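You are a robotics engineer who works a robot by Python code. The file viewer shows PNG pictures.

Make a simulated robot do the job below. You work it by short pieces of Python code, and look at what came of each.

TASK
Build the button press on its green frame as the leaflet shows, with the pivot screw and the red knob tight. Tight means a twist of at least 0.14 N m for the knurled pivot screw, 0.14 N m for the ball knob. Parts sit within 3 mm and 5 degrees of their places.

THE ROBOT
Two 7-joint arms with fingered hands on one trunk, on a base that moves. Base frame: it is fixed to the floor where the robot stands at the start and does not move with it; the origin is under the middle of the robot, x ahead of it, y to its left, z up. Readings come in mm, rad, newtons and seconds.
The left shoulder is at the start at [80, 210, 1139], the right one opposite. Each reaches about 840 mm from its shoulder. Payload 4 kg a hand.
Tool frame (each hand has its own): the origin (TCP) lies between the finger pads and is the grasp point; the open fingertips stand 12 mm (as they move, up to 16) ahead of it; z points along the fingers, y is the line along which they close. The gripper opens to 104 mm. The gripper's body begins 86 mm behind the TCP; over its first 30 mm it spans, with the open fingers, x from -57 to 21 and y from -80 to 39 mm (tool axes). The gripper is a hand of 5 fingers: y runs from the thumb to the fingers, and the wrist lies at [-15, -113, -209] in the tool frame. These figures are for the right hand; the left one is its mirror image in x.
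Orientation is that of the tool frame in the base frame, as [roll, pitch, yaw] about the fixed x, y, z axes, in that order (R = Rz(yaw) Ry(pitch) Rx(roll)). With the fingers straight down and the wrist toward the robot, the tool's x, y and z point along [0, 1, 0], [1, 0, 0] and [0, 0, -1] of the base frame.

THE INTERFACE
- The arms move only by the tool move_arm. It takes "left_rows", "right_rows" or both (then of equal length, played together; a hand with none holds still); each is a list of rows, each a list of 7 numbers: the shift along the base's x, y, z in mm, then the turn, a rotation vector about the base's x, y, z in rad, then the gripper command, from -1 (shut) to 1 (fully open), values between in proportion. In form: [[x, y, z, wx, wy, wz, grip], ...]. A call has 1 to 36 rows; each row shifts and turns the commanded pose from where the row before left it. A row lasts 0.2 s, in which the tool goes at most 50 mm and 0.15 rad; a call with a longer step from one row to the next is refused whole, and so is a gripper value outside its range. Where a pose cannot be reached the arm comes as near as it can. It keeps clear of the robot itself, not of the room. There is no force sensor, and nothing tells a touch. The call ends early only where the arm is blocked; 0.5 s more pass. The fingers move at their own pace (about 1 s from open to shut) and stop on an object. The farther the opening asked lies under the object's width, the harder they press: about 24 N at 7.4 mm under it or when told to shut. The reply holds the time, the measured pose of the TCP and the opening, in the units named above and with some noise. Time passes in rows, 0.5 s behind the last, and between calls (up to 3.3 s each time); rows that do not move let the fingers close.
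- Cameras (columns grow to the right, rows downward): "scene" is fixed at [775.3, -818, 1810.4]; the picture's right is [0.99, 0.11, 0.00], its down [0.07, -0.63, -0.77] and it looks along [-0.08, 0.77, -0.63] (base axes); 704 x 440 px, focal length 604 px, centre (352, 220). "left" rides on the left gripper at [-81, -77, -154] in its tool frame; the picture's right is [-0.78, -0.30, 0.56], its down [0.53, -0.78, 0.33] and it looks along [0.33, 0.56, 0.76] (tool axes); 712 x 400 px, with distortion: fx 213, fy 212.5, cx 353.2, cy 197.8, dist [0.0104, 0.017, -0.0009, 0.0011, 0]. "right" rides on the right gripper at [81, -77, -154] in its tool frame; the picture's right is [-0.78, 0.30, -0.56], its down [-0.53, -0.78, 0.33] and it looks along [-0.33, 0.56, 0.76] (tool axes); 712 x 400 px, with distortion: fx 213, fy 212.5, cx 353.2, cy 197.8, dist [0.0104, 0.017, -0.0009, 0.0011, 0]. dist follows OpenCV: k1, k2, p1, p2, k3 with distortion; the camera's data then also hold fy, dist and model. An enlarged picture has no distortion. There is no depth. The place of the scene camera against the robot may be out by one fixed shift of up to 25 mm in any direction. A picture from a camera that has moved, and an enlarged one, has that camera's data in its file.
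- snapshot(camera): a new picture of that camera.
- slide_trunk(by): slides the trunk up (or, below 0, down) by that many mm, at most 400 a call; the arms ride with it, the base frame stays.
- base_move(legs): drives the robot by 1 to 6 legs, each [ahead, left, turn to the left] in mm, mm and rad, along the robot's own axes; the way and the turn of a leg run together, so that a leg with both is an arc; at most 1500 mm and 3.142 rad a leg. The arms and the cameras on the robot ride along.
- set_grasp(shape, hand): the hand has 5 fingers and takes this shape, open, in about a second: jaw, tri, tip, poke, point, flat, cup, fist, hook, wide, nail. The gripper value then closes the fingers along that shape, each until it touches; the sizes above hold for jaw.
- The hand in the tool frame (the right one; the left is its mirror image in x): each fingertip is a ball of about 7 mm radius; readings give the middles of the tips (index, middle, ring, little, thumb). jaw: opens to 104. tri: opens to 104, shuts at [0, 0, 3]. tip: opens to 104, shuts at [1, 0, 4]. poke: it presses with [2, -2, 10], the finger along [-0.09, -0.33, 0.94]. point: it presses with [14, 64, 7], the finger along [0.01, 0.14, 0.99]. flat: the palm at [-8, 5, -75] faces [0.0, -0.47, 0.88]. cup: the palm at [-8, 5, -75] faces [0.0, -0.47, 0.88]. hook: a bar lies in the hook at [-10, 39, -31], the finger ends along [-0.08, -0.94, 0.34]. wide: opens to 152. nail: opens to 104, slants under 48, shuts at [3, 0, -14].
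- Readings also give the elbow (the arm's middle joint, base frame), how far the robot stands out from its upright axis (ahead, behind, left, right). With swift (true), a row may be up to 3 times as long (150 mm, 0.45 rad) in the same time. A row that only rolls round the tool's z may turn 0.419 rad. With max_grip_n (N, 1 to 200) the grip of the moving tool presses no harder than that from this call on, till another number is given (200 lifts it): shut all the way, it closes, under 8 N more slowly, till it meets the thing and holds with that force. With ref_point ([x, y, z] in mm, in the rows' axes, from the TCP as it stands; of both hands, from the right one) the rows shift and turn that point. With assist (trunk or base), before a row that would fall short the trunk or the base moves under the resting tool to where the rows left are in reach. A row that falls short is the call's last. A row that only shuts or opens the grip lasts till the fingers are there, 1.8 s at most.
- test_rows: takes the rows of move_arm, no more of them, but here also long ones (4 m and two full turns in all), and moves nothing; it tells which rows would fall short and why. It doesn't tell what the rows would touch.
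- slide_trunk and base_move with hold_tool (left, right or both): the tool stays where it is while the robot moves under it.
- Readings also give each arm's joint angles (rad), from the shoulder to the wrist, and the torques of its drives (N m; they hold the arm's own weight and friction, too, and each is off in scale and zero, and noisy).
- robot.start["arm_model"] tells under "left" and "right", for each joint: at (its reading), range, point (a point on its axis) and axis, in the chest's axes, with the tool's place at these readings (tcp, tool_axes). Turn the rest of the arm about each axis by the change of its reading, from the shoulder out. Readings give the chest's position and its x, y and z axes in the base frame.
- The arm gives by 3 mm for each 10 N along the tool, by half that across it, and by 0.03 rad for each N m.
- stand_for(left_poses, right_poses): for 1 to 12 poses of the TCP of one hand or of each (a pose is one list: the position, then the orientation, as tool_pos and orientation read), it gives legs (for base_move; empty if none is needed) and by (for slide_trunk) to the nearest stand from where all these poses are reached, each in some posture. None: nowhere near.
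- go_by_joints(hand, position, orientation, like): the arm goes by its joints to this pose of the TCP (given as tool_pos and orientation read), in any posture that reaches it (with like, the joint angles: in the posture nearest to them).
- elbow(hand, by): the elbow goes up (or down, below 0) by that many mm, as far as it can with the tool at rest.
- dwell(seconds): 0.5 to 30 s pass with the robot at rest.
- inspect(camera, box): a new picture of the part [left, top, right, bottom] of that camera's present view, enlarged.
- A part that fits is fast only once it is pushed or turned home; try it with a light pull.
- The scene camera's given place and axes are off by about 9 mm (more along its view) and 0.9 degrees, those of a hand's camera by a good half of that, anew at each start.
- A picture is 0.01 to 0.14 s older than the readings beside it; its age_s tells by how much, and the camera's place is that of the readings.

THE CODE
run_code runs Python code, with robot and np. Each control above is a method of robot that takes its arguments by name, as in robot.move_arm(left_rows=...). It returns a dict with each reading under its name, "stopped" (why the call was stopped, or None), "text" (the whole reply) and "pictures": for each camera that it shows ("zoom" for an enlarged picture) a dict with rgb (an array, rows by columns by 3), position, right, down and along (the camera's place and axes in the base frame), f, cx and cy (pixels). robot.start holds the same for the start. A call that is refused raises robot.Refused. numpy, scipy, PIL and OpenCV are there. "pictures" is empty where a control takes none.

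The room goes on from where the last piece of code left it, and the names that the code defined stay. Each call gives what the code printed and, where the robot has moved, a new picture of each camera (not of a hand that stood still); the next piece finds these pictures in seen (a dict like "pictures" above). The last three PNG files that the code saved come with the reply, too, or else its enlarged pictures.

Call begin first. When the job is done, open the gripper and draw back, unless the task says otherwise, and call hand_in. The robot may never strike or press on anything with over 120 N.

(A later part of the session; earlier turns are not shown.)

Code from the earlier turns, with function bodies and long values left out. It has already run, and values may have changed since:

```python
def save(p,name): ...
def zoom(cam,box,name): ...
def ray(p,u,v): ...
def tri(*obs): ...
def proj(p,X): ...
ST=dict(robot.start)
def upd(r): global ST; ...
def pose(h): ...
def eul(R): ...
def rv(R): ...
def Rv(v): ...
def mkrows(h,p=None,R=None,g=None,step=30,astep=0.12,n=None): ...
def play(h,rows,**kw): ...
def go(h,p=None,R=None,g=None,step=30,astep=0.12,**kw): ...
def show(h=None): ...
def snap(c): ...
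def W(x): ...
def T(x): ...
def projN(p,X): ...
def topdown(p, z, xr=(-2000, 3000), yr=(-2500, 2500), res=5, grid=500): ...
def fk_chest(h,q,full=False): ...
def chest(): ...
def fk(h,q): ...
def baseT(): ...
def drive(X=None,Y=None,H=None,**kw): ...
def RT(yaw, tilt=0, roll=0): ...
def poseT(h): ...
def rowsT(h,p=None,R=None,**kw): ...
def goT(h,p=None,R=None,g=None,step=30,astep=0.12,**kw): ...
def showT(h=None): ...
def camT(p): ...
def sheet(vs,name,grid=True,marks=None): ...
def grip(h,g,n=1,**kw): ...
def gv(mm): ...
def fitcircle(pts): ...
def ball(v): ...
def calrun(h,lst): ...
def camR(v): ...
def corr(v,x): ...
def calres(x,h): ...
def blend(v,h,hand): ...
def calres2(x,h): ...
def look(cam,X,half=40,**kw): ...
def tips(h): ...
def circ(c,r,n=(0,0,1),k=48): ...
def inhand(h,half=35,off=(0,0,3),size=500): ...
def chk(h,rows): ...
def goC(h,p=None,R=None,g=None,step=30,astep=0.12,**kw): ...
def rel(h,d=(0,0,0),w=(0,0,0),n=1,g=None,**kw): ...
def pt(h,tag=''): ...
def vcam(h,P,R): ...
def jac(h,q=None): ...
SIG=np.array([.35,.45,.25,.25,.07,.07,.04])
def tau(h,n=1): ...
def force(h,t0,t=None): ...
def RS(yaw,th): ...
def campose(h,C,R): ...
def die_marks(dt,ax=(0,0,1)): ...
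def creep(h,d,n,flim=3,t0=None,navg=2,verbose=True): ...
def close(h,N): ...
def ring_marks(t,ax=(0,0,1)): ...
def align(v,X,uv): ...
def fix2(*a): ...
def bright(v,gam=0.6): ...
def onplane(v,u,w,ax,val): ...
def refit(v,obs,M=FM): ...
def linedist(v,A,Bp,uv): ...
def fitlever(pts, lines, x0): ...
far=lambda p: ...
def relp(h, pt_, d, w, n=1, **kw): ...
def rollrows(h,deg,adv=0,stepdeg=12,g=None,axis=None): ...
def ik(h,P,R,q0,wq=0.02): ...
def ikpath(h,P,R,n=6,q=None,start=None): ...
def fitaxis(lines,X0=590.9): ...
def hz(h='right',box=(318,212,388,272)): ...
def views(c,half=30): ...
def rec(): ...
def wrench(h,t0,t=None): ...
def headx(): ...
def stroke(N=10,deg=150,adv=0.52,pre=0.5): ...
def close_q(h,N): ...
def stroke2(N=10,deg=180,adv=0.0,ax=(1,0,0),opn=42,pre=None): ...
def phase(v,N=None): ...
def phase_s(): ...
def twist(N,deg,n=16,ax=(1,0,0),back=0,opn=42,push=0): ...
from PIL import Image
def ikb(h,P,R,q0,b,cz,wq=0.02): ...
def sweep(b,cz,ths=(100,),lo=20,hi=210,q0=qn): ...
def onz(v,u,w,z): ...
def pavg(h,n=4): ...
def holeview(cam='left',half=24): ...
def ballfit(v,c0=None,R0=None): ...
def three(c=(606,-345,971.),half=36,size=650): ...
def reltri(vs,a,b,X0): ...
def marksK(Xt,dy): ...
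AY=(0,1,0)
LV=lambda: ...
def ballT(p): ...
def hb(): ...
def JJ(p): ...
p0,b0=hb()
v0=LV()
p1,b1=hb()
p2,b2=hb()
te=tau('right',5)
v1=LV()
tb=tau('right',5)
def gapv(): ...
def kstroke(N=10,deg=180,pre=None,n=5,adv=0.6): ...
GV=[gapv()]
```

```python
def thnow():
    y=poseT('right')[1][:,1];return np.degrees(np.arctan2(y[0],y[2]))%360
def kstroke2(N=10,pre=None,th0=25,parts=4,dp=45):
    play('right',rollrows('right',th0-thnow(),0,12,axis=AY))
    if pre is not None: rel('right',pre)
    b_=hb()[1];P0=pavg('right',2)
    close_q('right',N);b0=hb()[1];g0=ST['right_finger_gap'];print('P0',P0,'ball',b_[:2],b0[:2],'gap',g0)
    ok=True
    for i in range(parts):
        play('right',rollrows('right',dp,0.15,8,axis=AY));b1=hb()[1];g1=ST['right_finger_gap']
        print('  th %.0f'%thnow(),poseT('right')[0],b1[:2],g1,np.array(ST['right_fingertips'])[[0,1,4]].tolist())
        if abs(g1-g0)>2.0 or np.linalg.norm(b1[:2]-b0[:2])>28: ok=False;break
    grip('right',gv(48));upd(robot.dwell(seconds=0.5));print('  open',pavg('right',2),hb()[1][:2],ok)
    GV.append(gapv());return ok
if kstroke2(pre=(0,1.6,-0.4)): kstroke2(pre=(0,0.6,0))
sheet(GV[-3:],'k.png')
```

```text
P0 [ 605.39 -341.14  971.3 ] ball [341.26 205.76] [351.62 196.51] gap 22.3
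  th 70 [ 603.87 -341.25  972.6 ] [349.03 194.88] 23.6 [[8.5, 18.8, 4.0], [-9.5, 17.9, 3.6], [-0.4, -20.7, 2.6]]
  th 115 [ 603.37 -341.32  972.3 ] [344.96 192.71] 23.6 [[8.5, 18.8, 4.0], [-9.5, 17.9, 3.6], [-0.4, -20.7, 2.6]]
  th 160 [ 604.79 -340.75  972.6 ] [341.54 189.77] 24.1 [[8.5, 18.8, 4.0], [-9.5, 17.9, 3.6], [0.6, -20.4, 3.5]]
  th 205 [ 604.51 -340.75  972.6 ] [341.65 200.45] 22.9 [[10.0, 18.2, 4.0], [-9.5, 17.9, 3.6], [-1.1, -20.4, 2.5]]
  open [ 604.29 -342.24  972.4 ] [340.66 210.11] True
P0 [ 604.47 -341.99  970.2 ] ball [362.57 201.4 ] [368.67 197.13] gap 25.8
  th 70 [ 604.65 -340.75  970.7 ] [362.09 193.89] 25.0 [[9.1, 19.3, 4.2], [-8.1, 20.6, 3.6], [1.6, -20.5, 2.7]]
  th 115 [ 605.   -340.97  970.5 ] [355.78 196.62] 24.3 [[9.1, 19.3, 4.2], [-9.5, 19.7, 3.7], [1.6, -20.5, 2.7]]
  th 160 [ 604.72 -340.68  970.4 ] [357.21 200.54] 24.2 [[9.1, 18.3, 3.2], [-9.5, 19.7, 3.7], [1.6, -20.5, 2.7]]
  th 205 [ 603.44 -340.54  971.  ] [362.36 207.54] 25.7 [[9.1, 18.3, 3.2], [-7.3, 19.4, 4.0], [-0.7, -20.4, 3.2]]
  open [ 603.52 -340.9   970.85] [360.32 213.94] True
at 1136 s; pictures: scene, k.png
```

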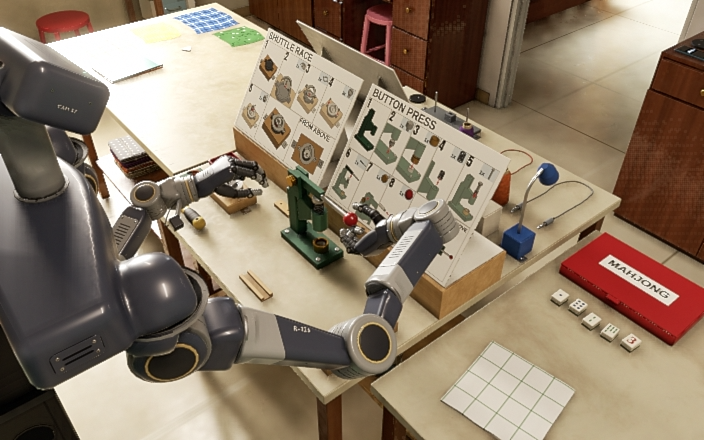

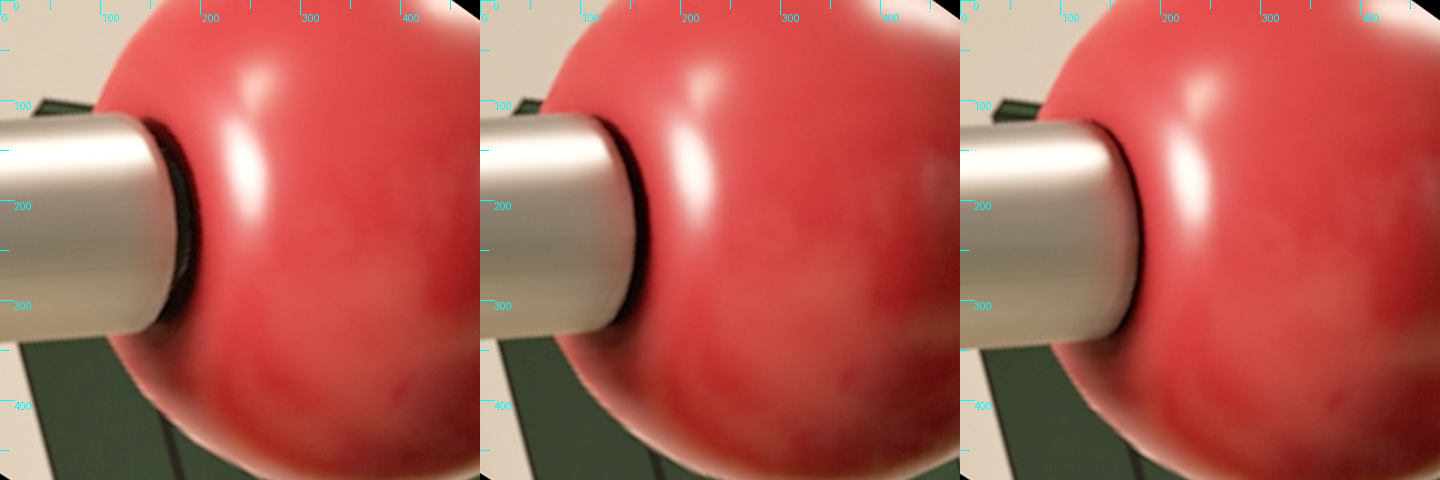

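```python
kstroke2(pre=(0,0.4,0.6),parts=6,dp=30)
sheet(GV[-3:],'k.png')
# conditioning of the twist estimate against the roll
q=np.array(ST['right_joint angles'])
for th in (205,180,150,120,100,80,60,40):
    q,e=ik('right',[604,-341,972],RT(90,90,th),q)
    J=jac('right',q);A=-J.T/SIG[:,None];reg=np.diag([1/20,1/20,1/20,1/1.,1/1.,1/1.]);C=np.linalg.inv(A.T@A+reg@reg)
    reg2=np.diag([1/2,1/2,1/2,1/.05,1/1.,1/.05]);C2=np.linalg.inv(A.T@A+reg2@reg2)
    print(th,np.round(q,2),'sd twist',np.sqrt(C[4,4]).round(3),np.sqrt(C2[4,4]).round(3),'J7',J[:,6].round(2))
print(SIG)
```

```text
P0 [ 604.29 -339.91  971.5 ] ball [335.79 206.51] [349.05 188.48] gap 22.7
  th 55 [ 605.14 -340.12  971.3 ] [346.12 193.63] 22.5 [[9.8, 19.1, 4.2], [-9.3, 18.2, 3.6], [-3.4, -20.3, 2.7]]
  th 85 [ 603.59 -340.4   972.2 ] [358.57 190.1 ] 22.4 [[8.6, 17.8, 3.4], [-8.8, 18.3, 4.6], [-3.4, -20.3, 2.7]]
  th 115 [ 604.29 -339.98  971.2 ] [308.24 166.16] 20.2 [[9.3, 19.7, 4.1], [-10.3, 13.7, 2.2], [-1.0, -17.7, 2.9]]
  open [ 604.08 -340.05  971.2 ] [345.93 143.  ] False
205 [ 0.3   1.18 -1.02  0.76  1.91 -1.58  2.16] sd twist 0.238 0.053 J7 [ 0.03 -0.01 -0.03 -0.25  0.8  -0.55]
180 [ 0.44  1.08 -1.05  1.09  1.72 -1.33  1.99] sd twist 0.207 0.052 J7 [ 0.04 -0.01 -0.01 -0.    0.8  -0.6 ]
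150 [ 0.57  0.91 -1.09  1.35  1.5  -1.02  1.7 ] sd twist 0.179 0.052 J7 [ 0.04 -0.01  0.01  0.3   0.8  -0.52]
120 [ 0.64  0.71 -1.09  1.44  1.43 -0.72  1.17] sd twist 0.148 0.053 J7 [ 0.03 -0.01  0.02  0.52  0.8  -0.3 ]
100 [ 0.61  0.56 -0.98  1.4   1.62 -0.62  0.57] sd twist 0.147 0.057 J7 [ 0.02 -0.01  0.03  0.59  0.8  -0.1 ]
80 [ 0.45  0.46 -0.74  1.29  1.96 -0.68 -0.16] sd twist 0.167 0.06 J7 [ 0.01 -0.01  0.04  0.59  0.8   0.1 ]
60 [ 0.29  0.47 -0.53  1.1   2.25 -0.87 -0.77] sd twist 0.2 0.057 J7 [-0.01 -0.01  0.04  0.52  0.8   0.3 ]
40 [ 0.16  0.57 -0.41  0.85  2.42 -1.15 -1.23] sd twist 0.249 0.054 J7 [-0.02 -0.01  0.03  0.39  0.8   0.46]
[0.35 0.45 0.25 0.25 0.07 0.07 0.04]
at 1150 s; pictures: scene, right, k.png
```

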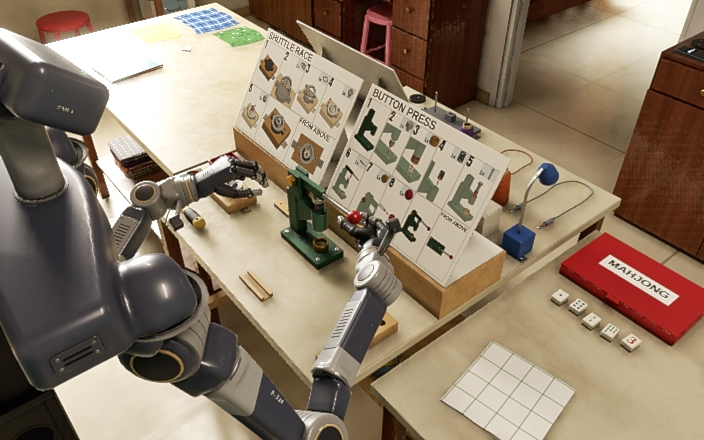

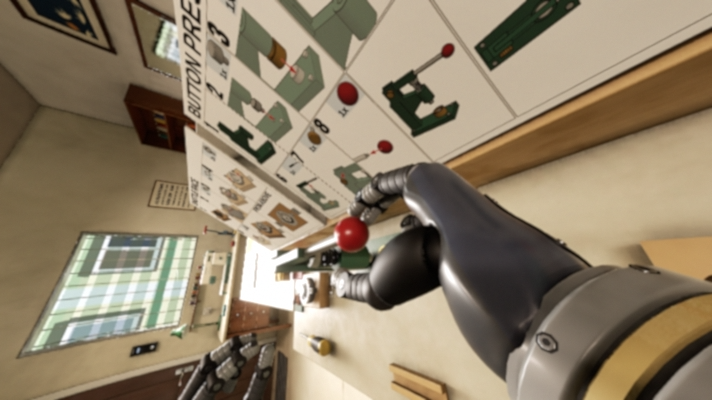

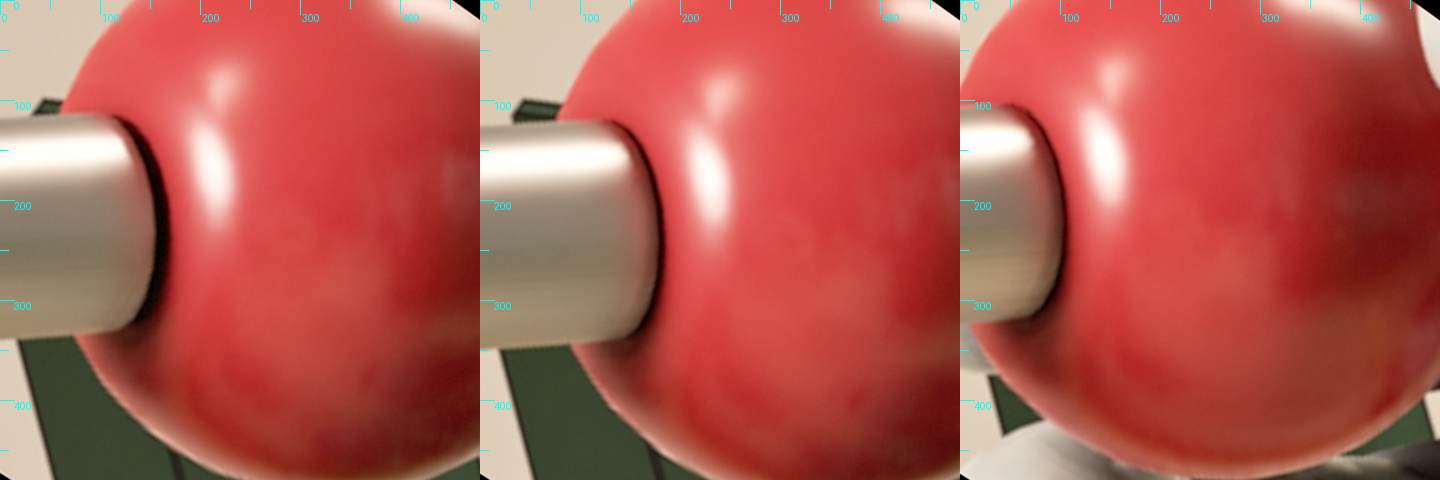

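```python
rel('right',(3,0.5,0.6))
play('right',rollrows('right',95-thnow(),0,8,axis=AY))
print(pavg('right',3),hb()[1])
def wr2(t0,t,pm=0.06):
    J=jac('right');A=-J.T/SIG[:,None];n=12;reg=np.diag([1/3,1/3,1/3,1/pm,1/1.,1/pm])/np.sqrt(n/2)
    return np.linalg.lstsq(np.r_[A,reg],np.r_[(t-t0)/SIG,np.zeros(6)],rcond=None)[0]
def ktwist(N,degs,n=16,lim=30):
    close_q('right',N);upd(robot.dwell(seconds=0.5));p0,b0=hb();g0=ST['right_finger_gap'];print('closed',b0[:2],g0)
    tot=0
    for d in degs:
        play('right',rollrows('right',d,0,3,axis=AY));tot+=d;p1,b1=hb();g=ST['right_finger_gap']
        print('  ',tot,'th %.1f'%thnow(),b1[:2],g,np.array(ST['right_fingertips'])[[0,1,4]].tolist())
        if np.linalg.norm(b1[:2]-b0[:2])>lim or g<g0-2.5: break
    te=tau('right',n);P1=poseT('right')[0];p2,b2=hb();th1=thnow();v=LV()
    grip('right',gv(50));upd(robot.dwell(seconds=0.5));tb=tau('right',n)
    print('held',b2[:2],'dtau',np.round(te-tb,3).tolist());print('w',wrench('right',tb,te),'w2',np.round(wr2(tb,te),3).tolist(),'defl',P1-poseT('right')[0],'dth %.1f'%(thnow()-th1),hb()[1][:2])
    sheet([p0,p2,v],'k.png')
    play('right',rollrows('right',-tot,0,8,axis=AY))
ktwist(200,[6,5,4,3])
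```

```text
[ 607.83 -340.5   973.  ] [363.41 167.03 112.12]
closed [359.82 183.93] 23.4
   6 th 100.6 [363.09 186.29] 23.4 [[8.7, 19.0, 4.1], [-8.8, 20.3, 3.6], [-1.3, -18.0, 2.9]]
   11 th 105.3 [366.33 187.43] 23.4 [[8.6, 19.6, 3.5], [-8.8, 20.3, 3.6], [-1.7, -18.4, 1.3]]
   15 th 109.1 [367.35 188.85] 22.8 [[8.6, 19.6, 3.5], [-7.5, 20.1, 3.4], [-2.6, -18.4, 2.3]]
   18 th 112.0 [366.92 188.6 ] 22.7 [[9.0, 17.7, 3.3], [-7.5, 20.1, 3.4], [-2.6, -18.4, 2.3]]
held [359.77 188.83] dtau [1.022, -0.753, -0.076, -1.738, -0.238, -0.214, 0.327]
w [-0.69  1.69  2.43 -0.06 -0.39  0.06] w2 [-1.028, 1.573, 2.254, -0.016, -0.426, 0.01] defl [-1.56  0.71  0.6 ] dth 0.9 [353.48 194.57]
at 1177 s; pictures: scene, right
```

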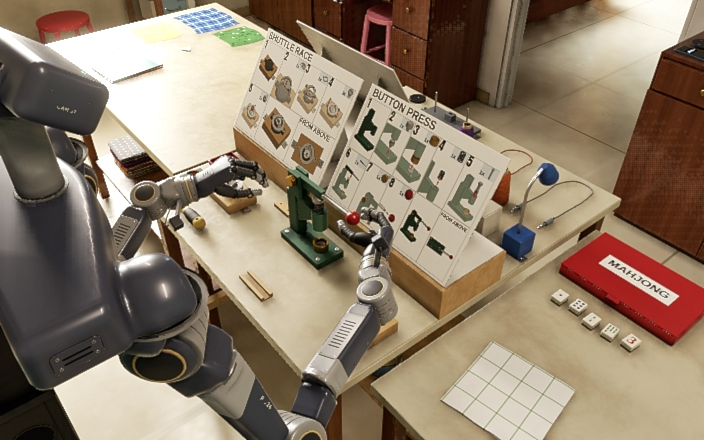

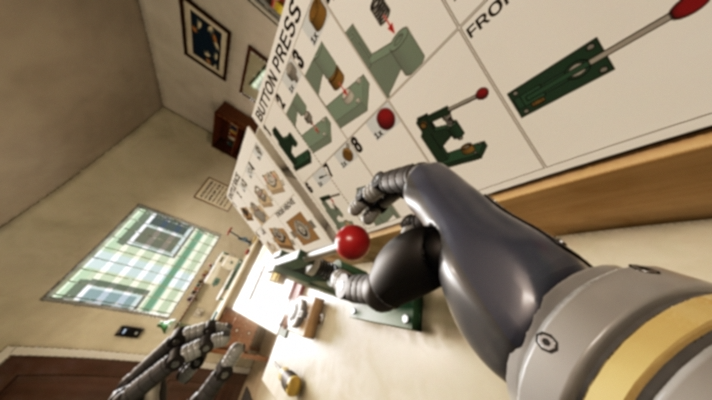

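```python
rel('right',(0,-70,0),n=5)
goC('right',[560,-430,1070],RT(90,90,95),step=20)
goC('left',[470,-60,1050],RT(-20,50),step=20)
goC('right',[570,-400,1090],RT(20,20),step=20)
goC('right',[684,-325,1060],RT(0,0),step=20)
v=look('right',[607,-240,975],140,up=(1,0,0),size=1400)
print(v['position'])
im=bright(v,.7)
sheet([im],'top.png')
Image.open('top.png').crop((0,400,1400,1000)).save('top.png')
```

```text
[ 612.41 -238.45 1218.54]
at 1187 s; pictures: scene, right, left, top.png
```

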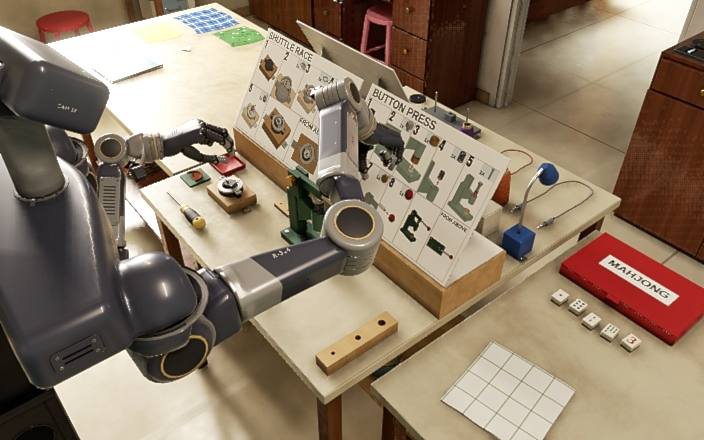

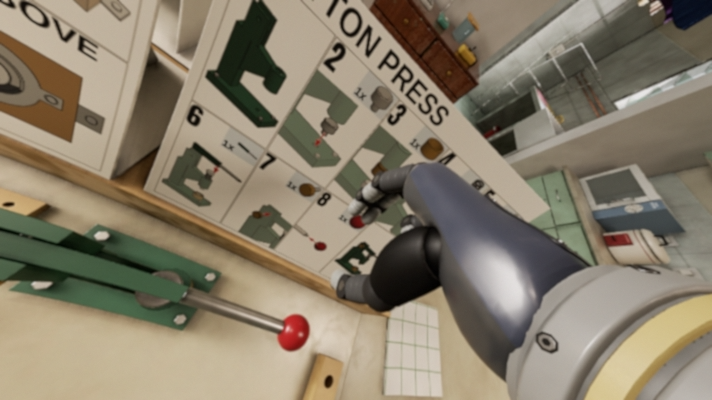

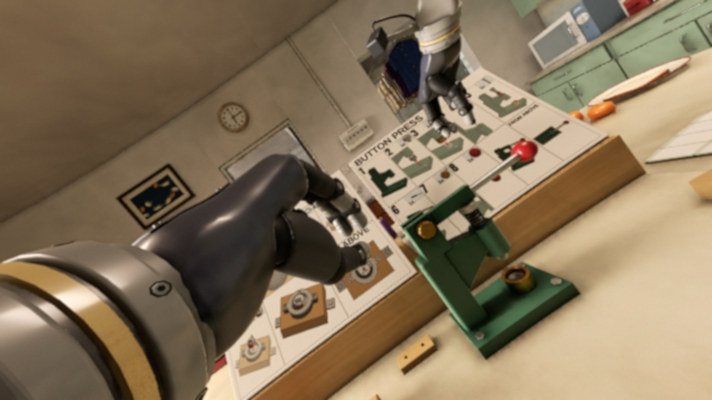

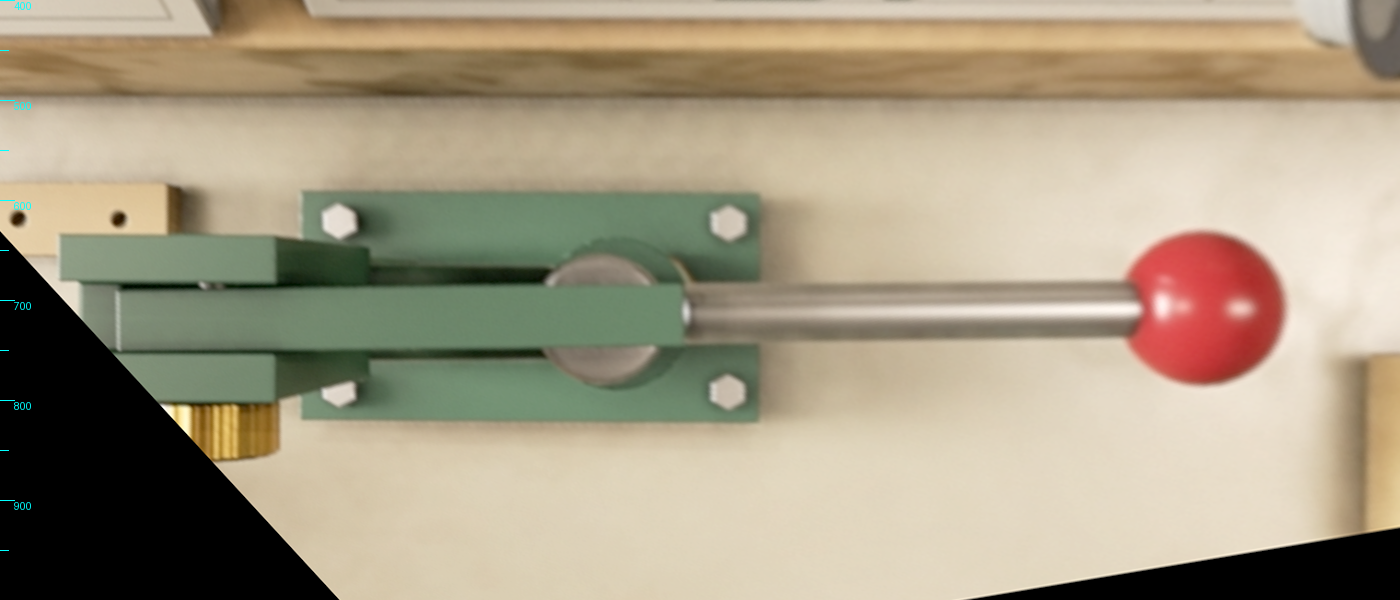

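```python
o=onz(v,1205,708,972.5);print('ball',o, 'fork',onz(v,170,719,987), 'ram',onz(v,603,719,958))
goC('right',[o[0],o[1],1020],RT(0,0),g=gv(52),step=20)
goC('right',[o[0],o[1],977],RT(0,0),step=8)
p,b=hb();print(pavg('right',3),b,ST['right_joint angles'])
vl=look('left',o,45,size=500)
sheet([p,vl],'k.png')
```

```text
ball [ 607.93 -339.49  972.5 ] fork [ 606.57 -133.42  987.  ] ram [ 605.61 -214.91  958.  ]
[ 607.9  -338.54  979.03] [325.8  206.35 113.08] [0.168, 1.457, -1.381, 1.363, 0.822, -1.468, 1.154]
at 1191 s; pictures: scene, right, k.png
```

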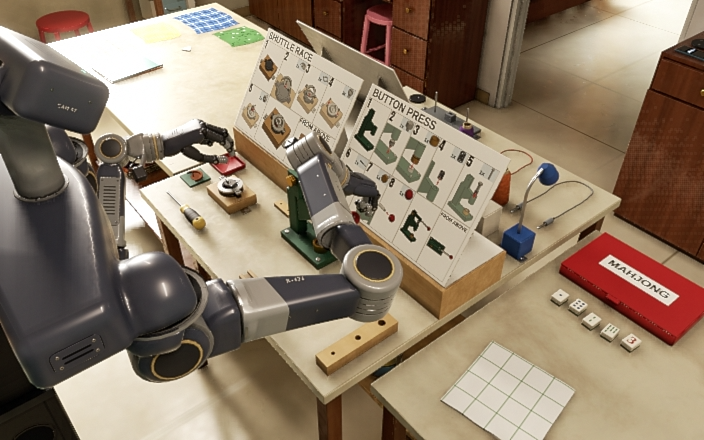

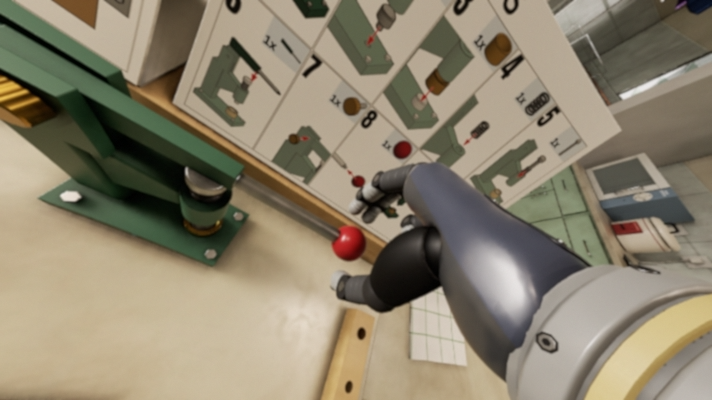

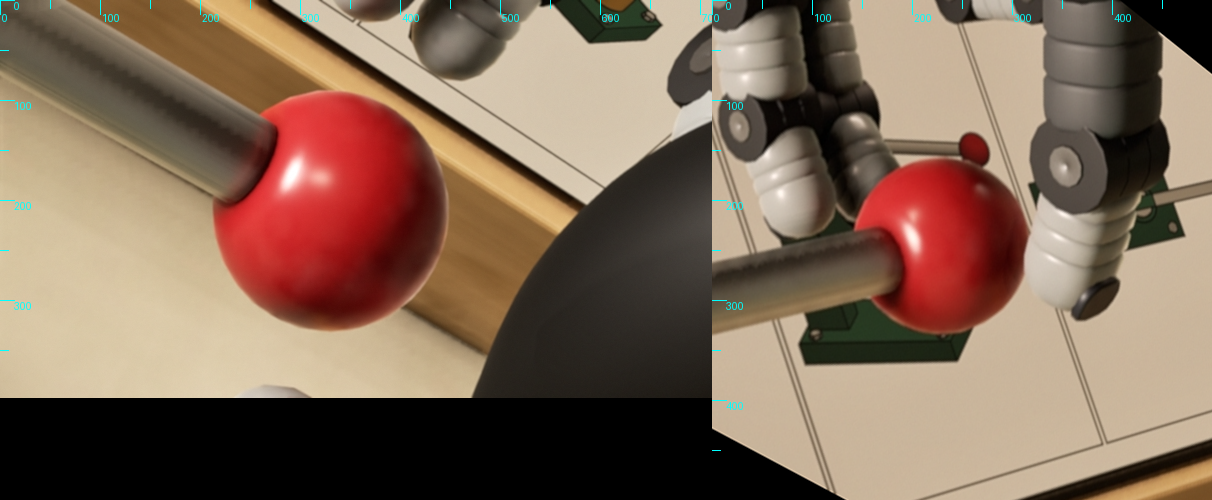

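```python
rel('right',(0,0.8,-2.5))
print(pavg('right',2),hb()[1])
close_q('right',8);print(hb()[1],ST['right_finger_gap'],pavg('right',2))
rel('right',(-3.6,0,0),n=2);print(hb()[1],pavg('right',3))
grip('right',gv(52));upd(robot.dwell(seconds=0.5));print(hb()[1],pavg('right',2))
rel('right',(0,0,45),n=4)
goC('right',[684,-315,1060],RT(0,0),step=20)
v=look('right',[607,-240,975],140,up=(1,0,0),size=1400)
print(v['position'])
sheet([bright(v,.7)],'top.png')
Image.open('top.png').crop((0,400,1400,1000)).save('top.png')
```

```text
[ 609.1  -339.2   975.35] [340.08 200.83 113.63]
[341.3  200.96 115.08] 26.1 [ 609.03 -339.27  975.3 ]
[340.4  199.24 115.11] [ 605.73 -337.74  977.1 ]
[338.1  199.63 113.24] [ 605.64 -337.5   977.3 ]
[ 610.19 -228.77 1218.15]
at 1203 s; pictures: scene, right, top.png
```

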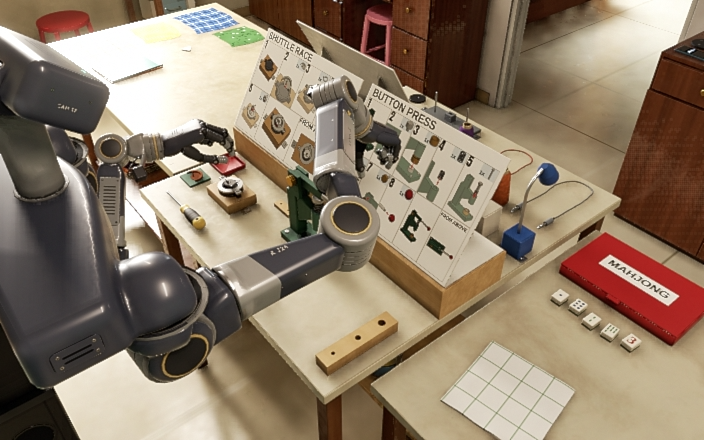

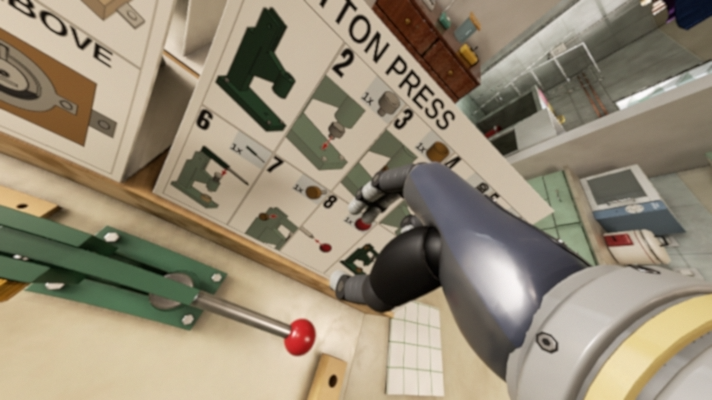

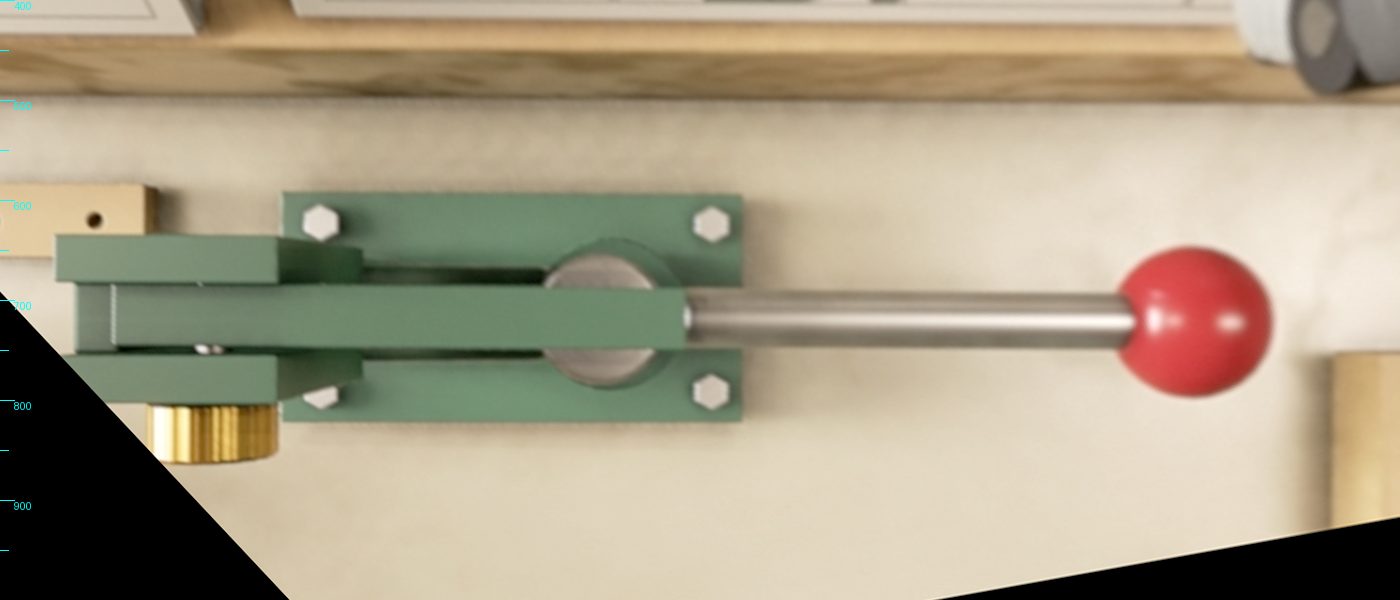

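```python
goC('right',[600,-400,1100],RT(0,10),step=20)
goC('right',[480,-560,1080],RT(10,30),step=25)
goC('left',[470,-150,960],RT(-5,70),step=20,g=gv(60))
upd(robot.dwell(seconds=3))
c=np.array([607,-225,890.])
va=look('left',c,150,size=900);vb=look('scene',c,150,size=900)
sheet([bright(va,.7),bright(vb,.7)],'fin.png',grid=False)
vc=look('left',[607,-215,830],45,size=600);vd=look('left',[607,-215,940],45,size=600);ve=look('left',[606,-330,972],30,size=600)
sheet([bright(x,.7) for x in (vc,vd,ve)],'fin2.png',grid=False)
```

```text
at 1213 s; pictures: scene, right, left, fin.png, fin2.png
```

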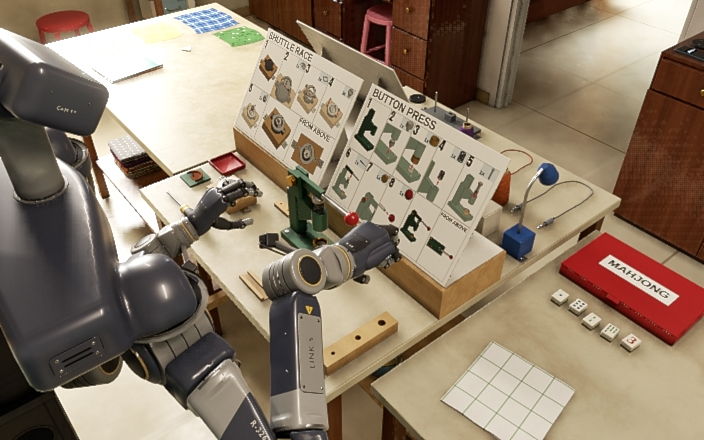

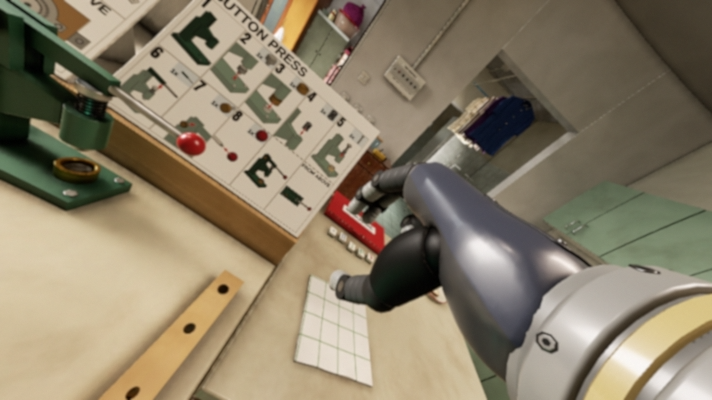

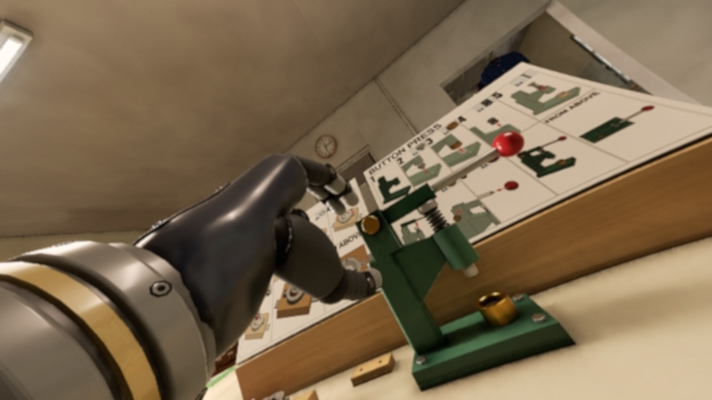

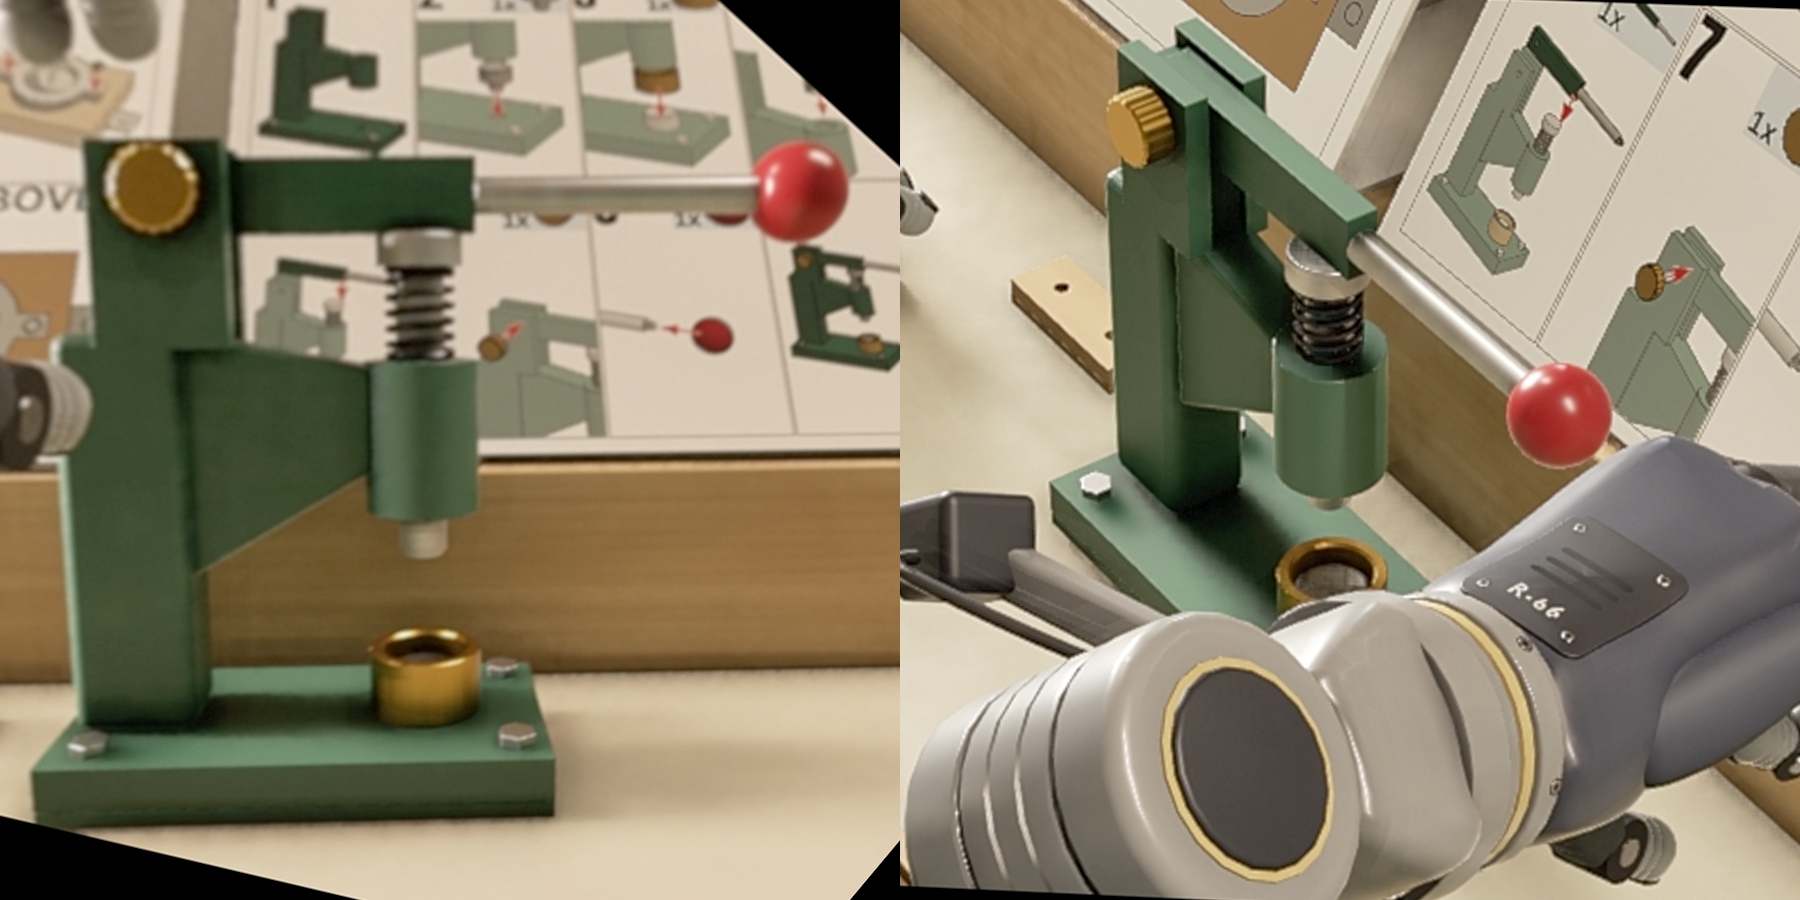

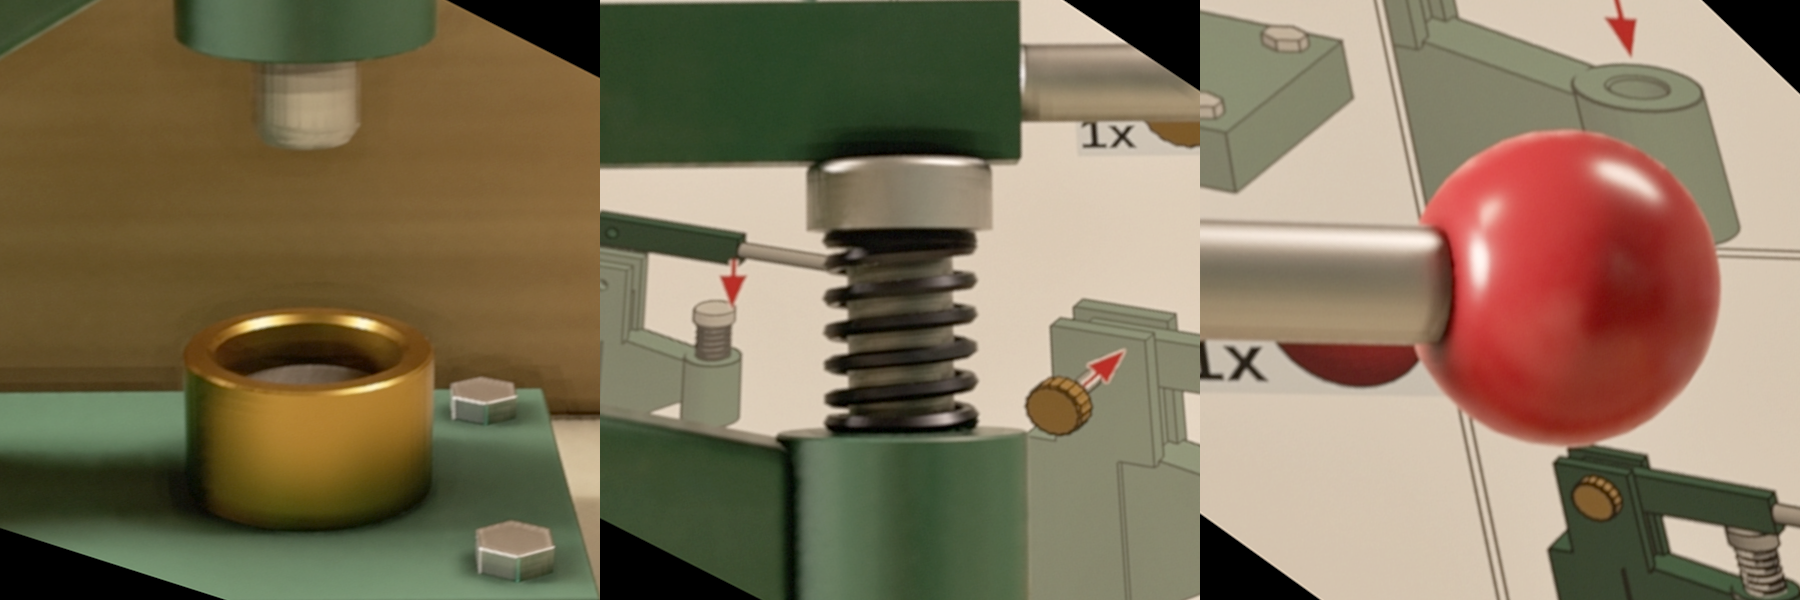

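```python
goC('left',[460,-90,1040],RT(-10,50),step=20)
upd(robot.slide_trunk(by=100))
grip('left',1);grip('right',1)
drive(-120,-358)
upd(robot.dwell(seconds=3))
showT()
p=robot.inspect(camera='scene',box=[230,140,430,290])['pictures']['zoom']
Image.fromarray(p['rgb']).save('end.png')
```

```text
baseT [-118.86 -353.06   -0.02]
left T [ 315.65  -88.53 1139.1 ] x [0.17 0.99 0.  ] y [ 0.63 -0.11  0.77] z [ 0.76 -0.13 -0.64] gap 102.3 
  q [1.243, -0.101, -0.487, 2.365, 1.059, -1.162, -0.757] elb [ -62.72 -187.03  974.1 ] tau [0.08, 1.46, -1.25, 5.2, 0.82, 0.93, -0.01]
right T [ 334.67 -559.11 1182.7 ] x [-0.17  0.98  0.  ] y [0.85 0.15 0.5 ] z [ 0.5   0.09 -0.86] gap 103.7 
  q [1.367, 1.279, -1.243, 2.391, 0.778, -1.14, 0.806] elb [   2.19 -846.05 1177.7 ] tau [-0.17, 7.84, 3.56, 0.11, -0.76, 0.95, 0.06]
baseT [-118.72 -353.06   -0.02] chest z 1273.3 t 1224.1
at 1224 s; pictures: scene, right, left, end.png
```

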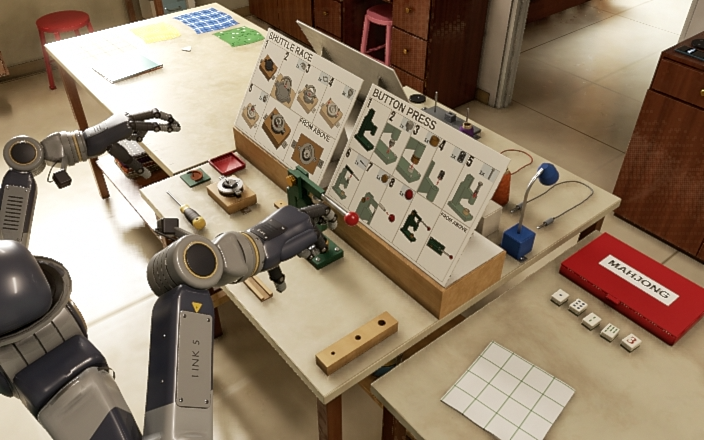

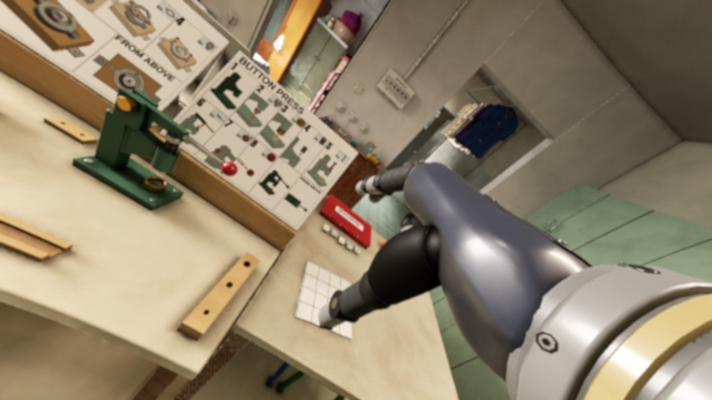

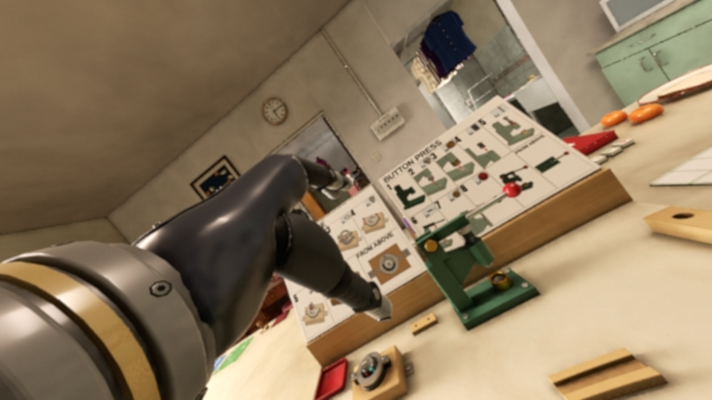

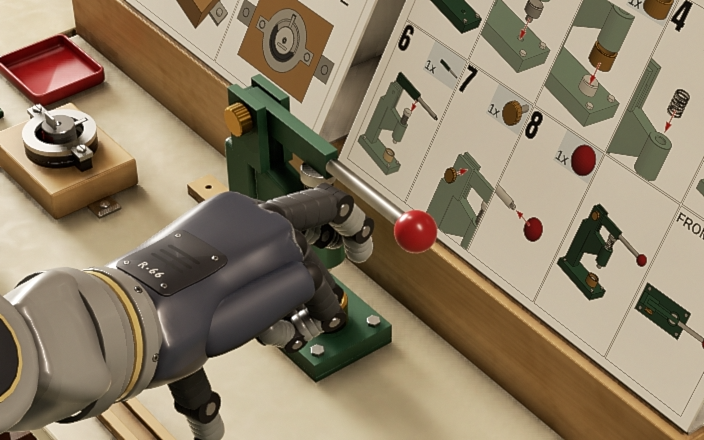

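Request:
hand_in()

```text
Handed in.
```

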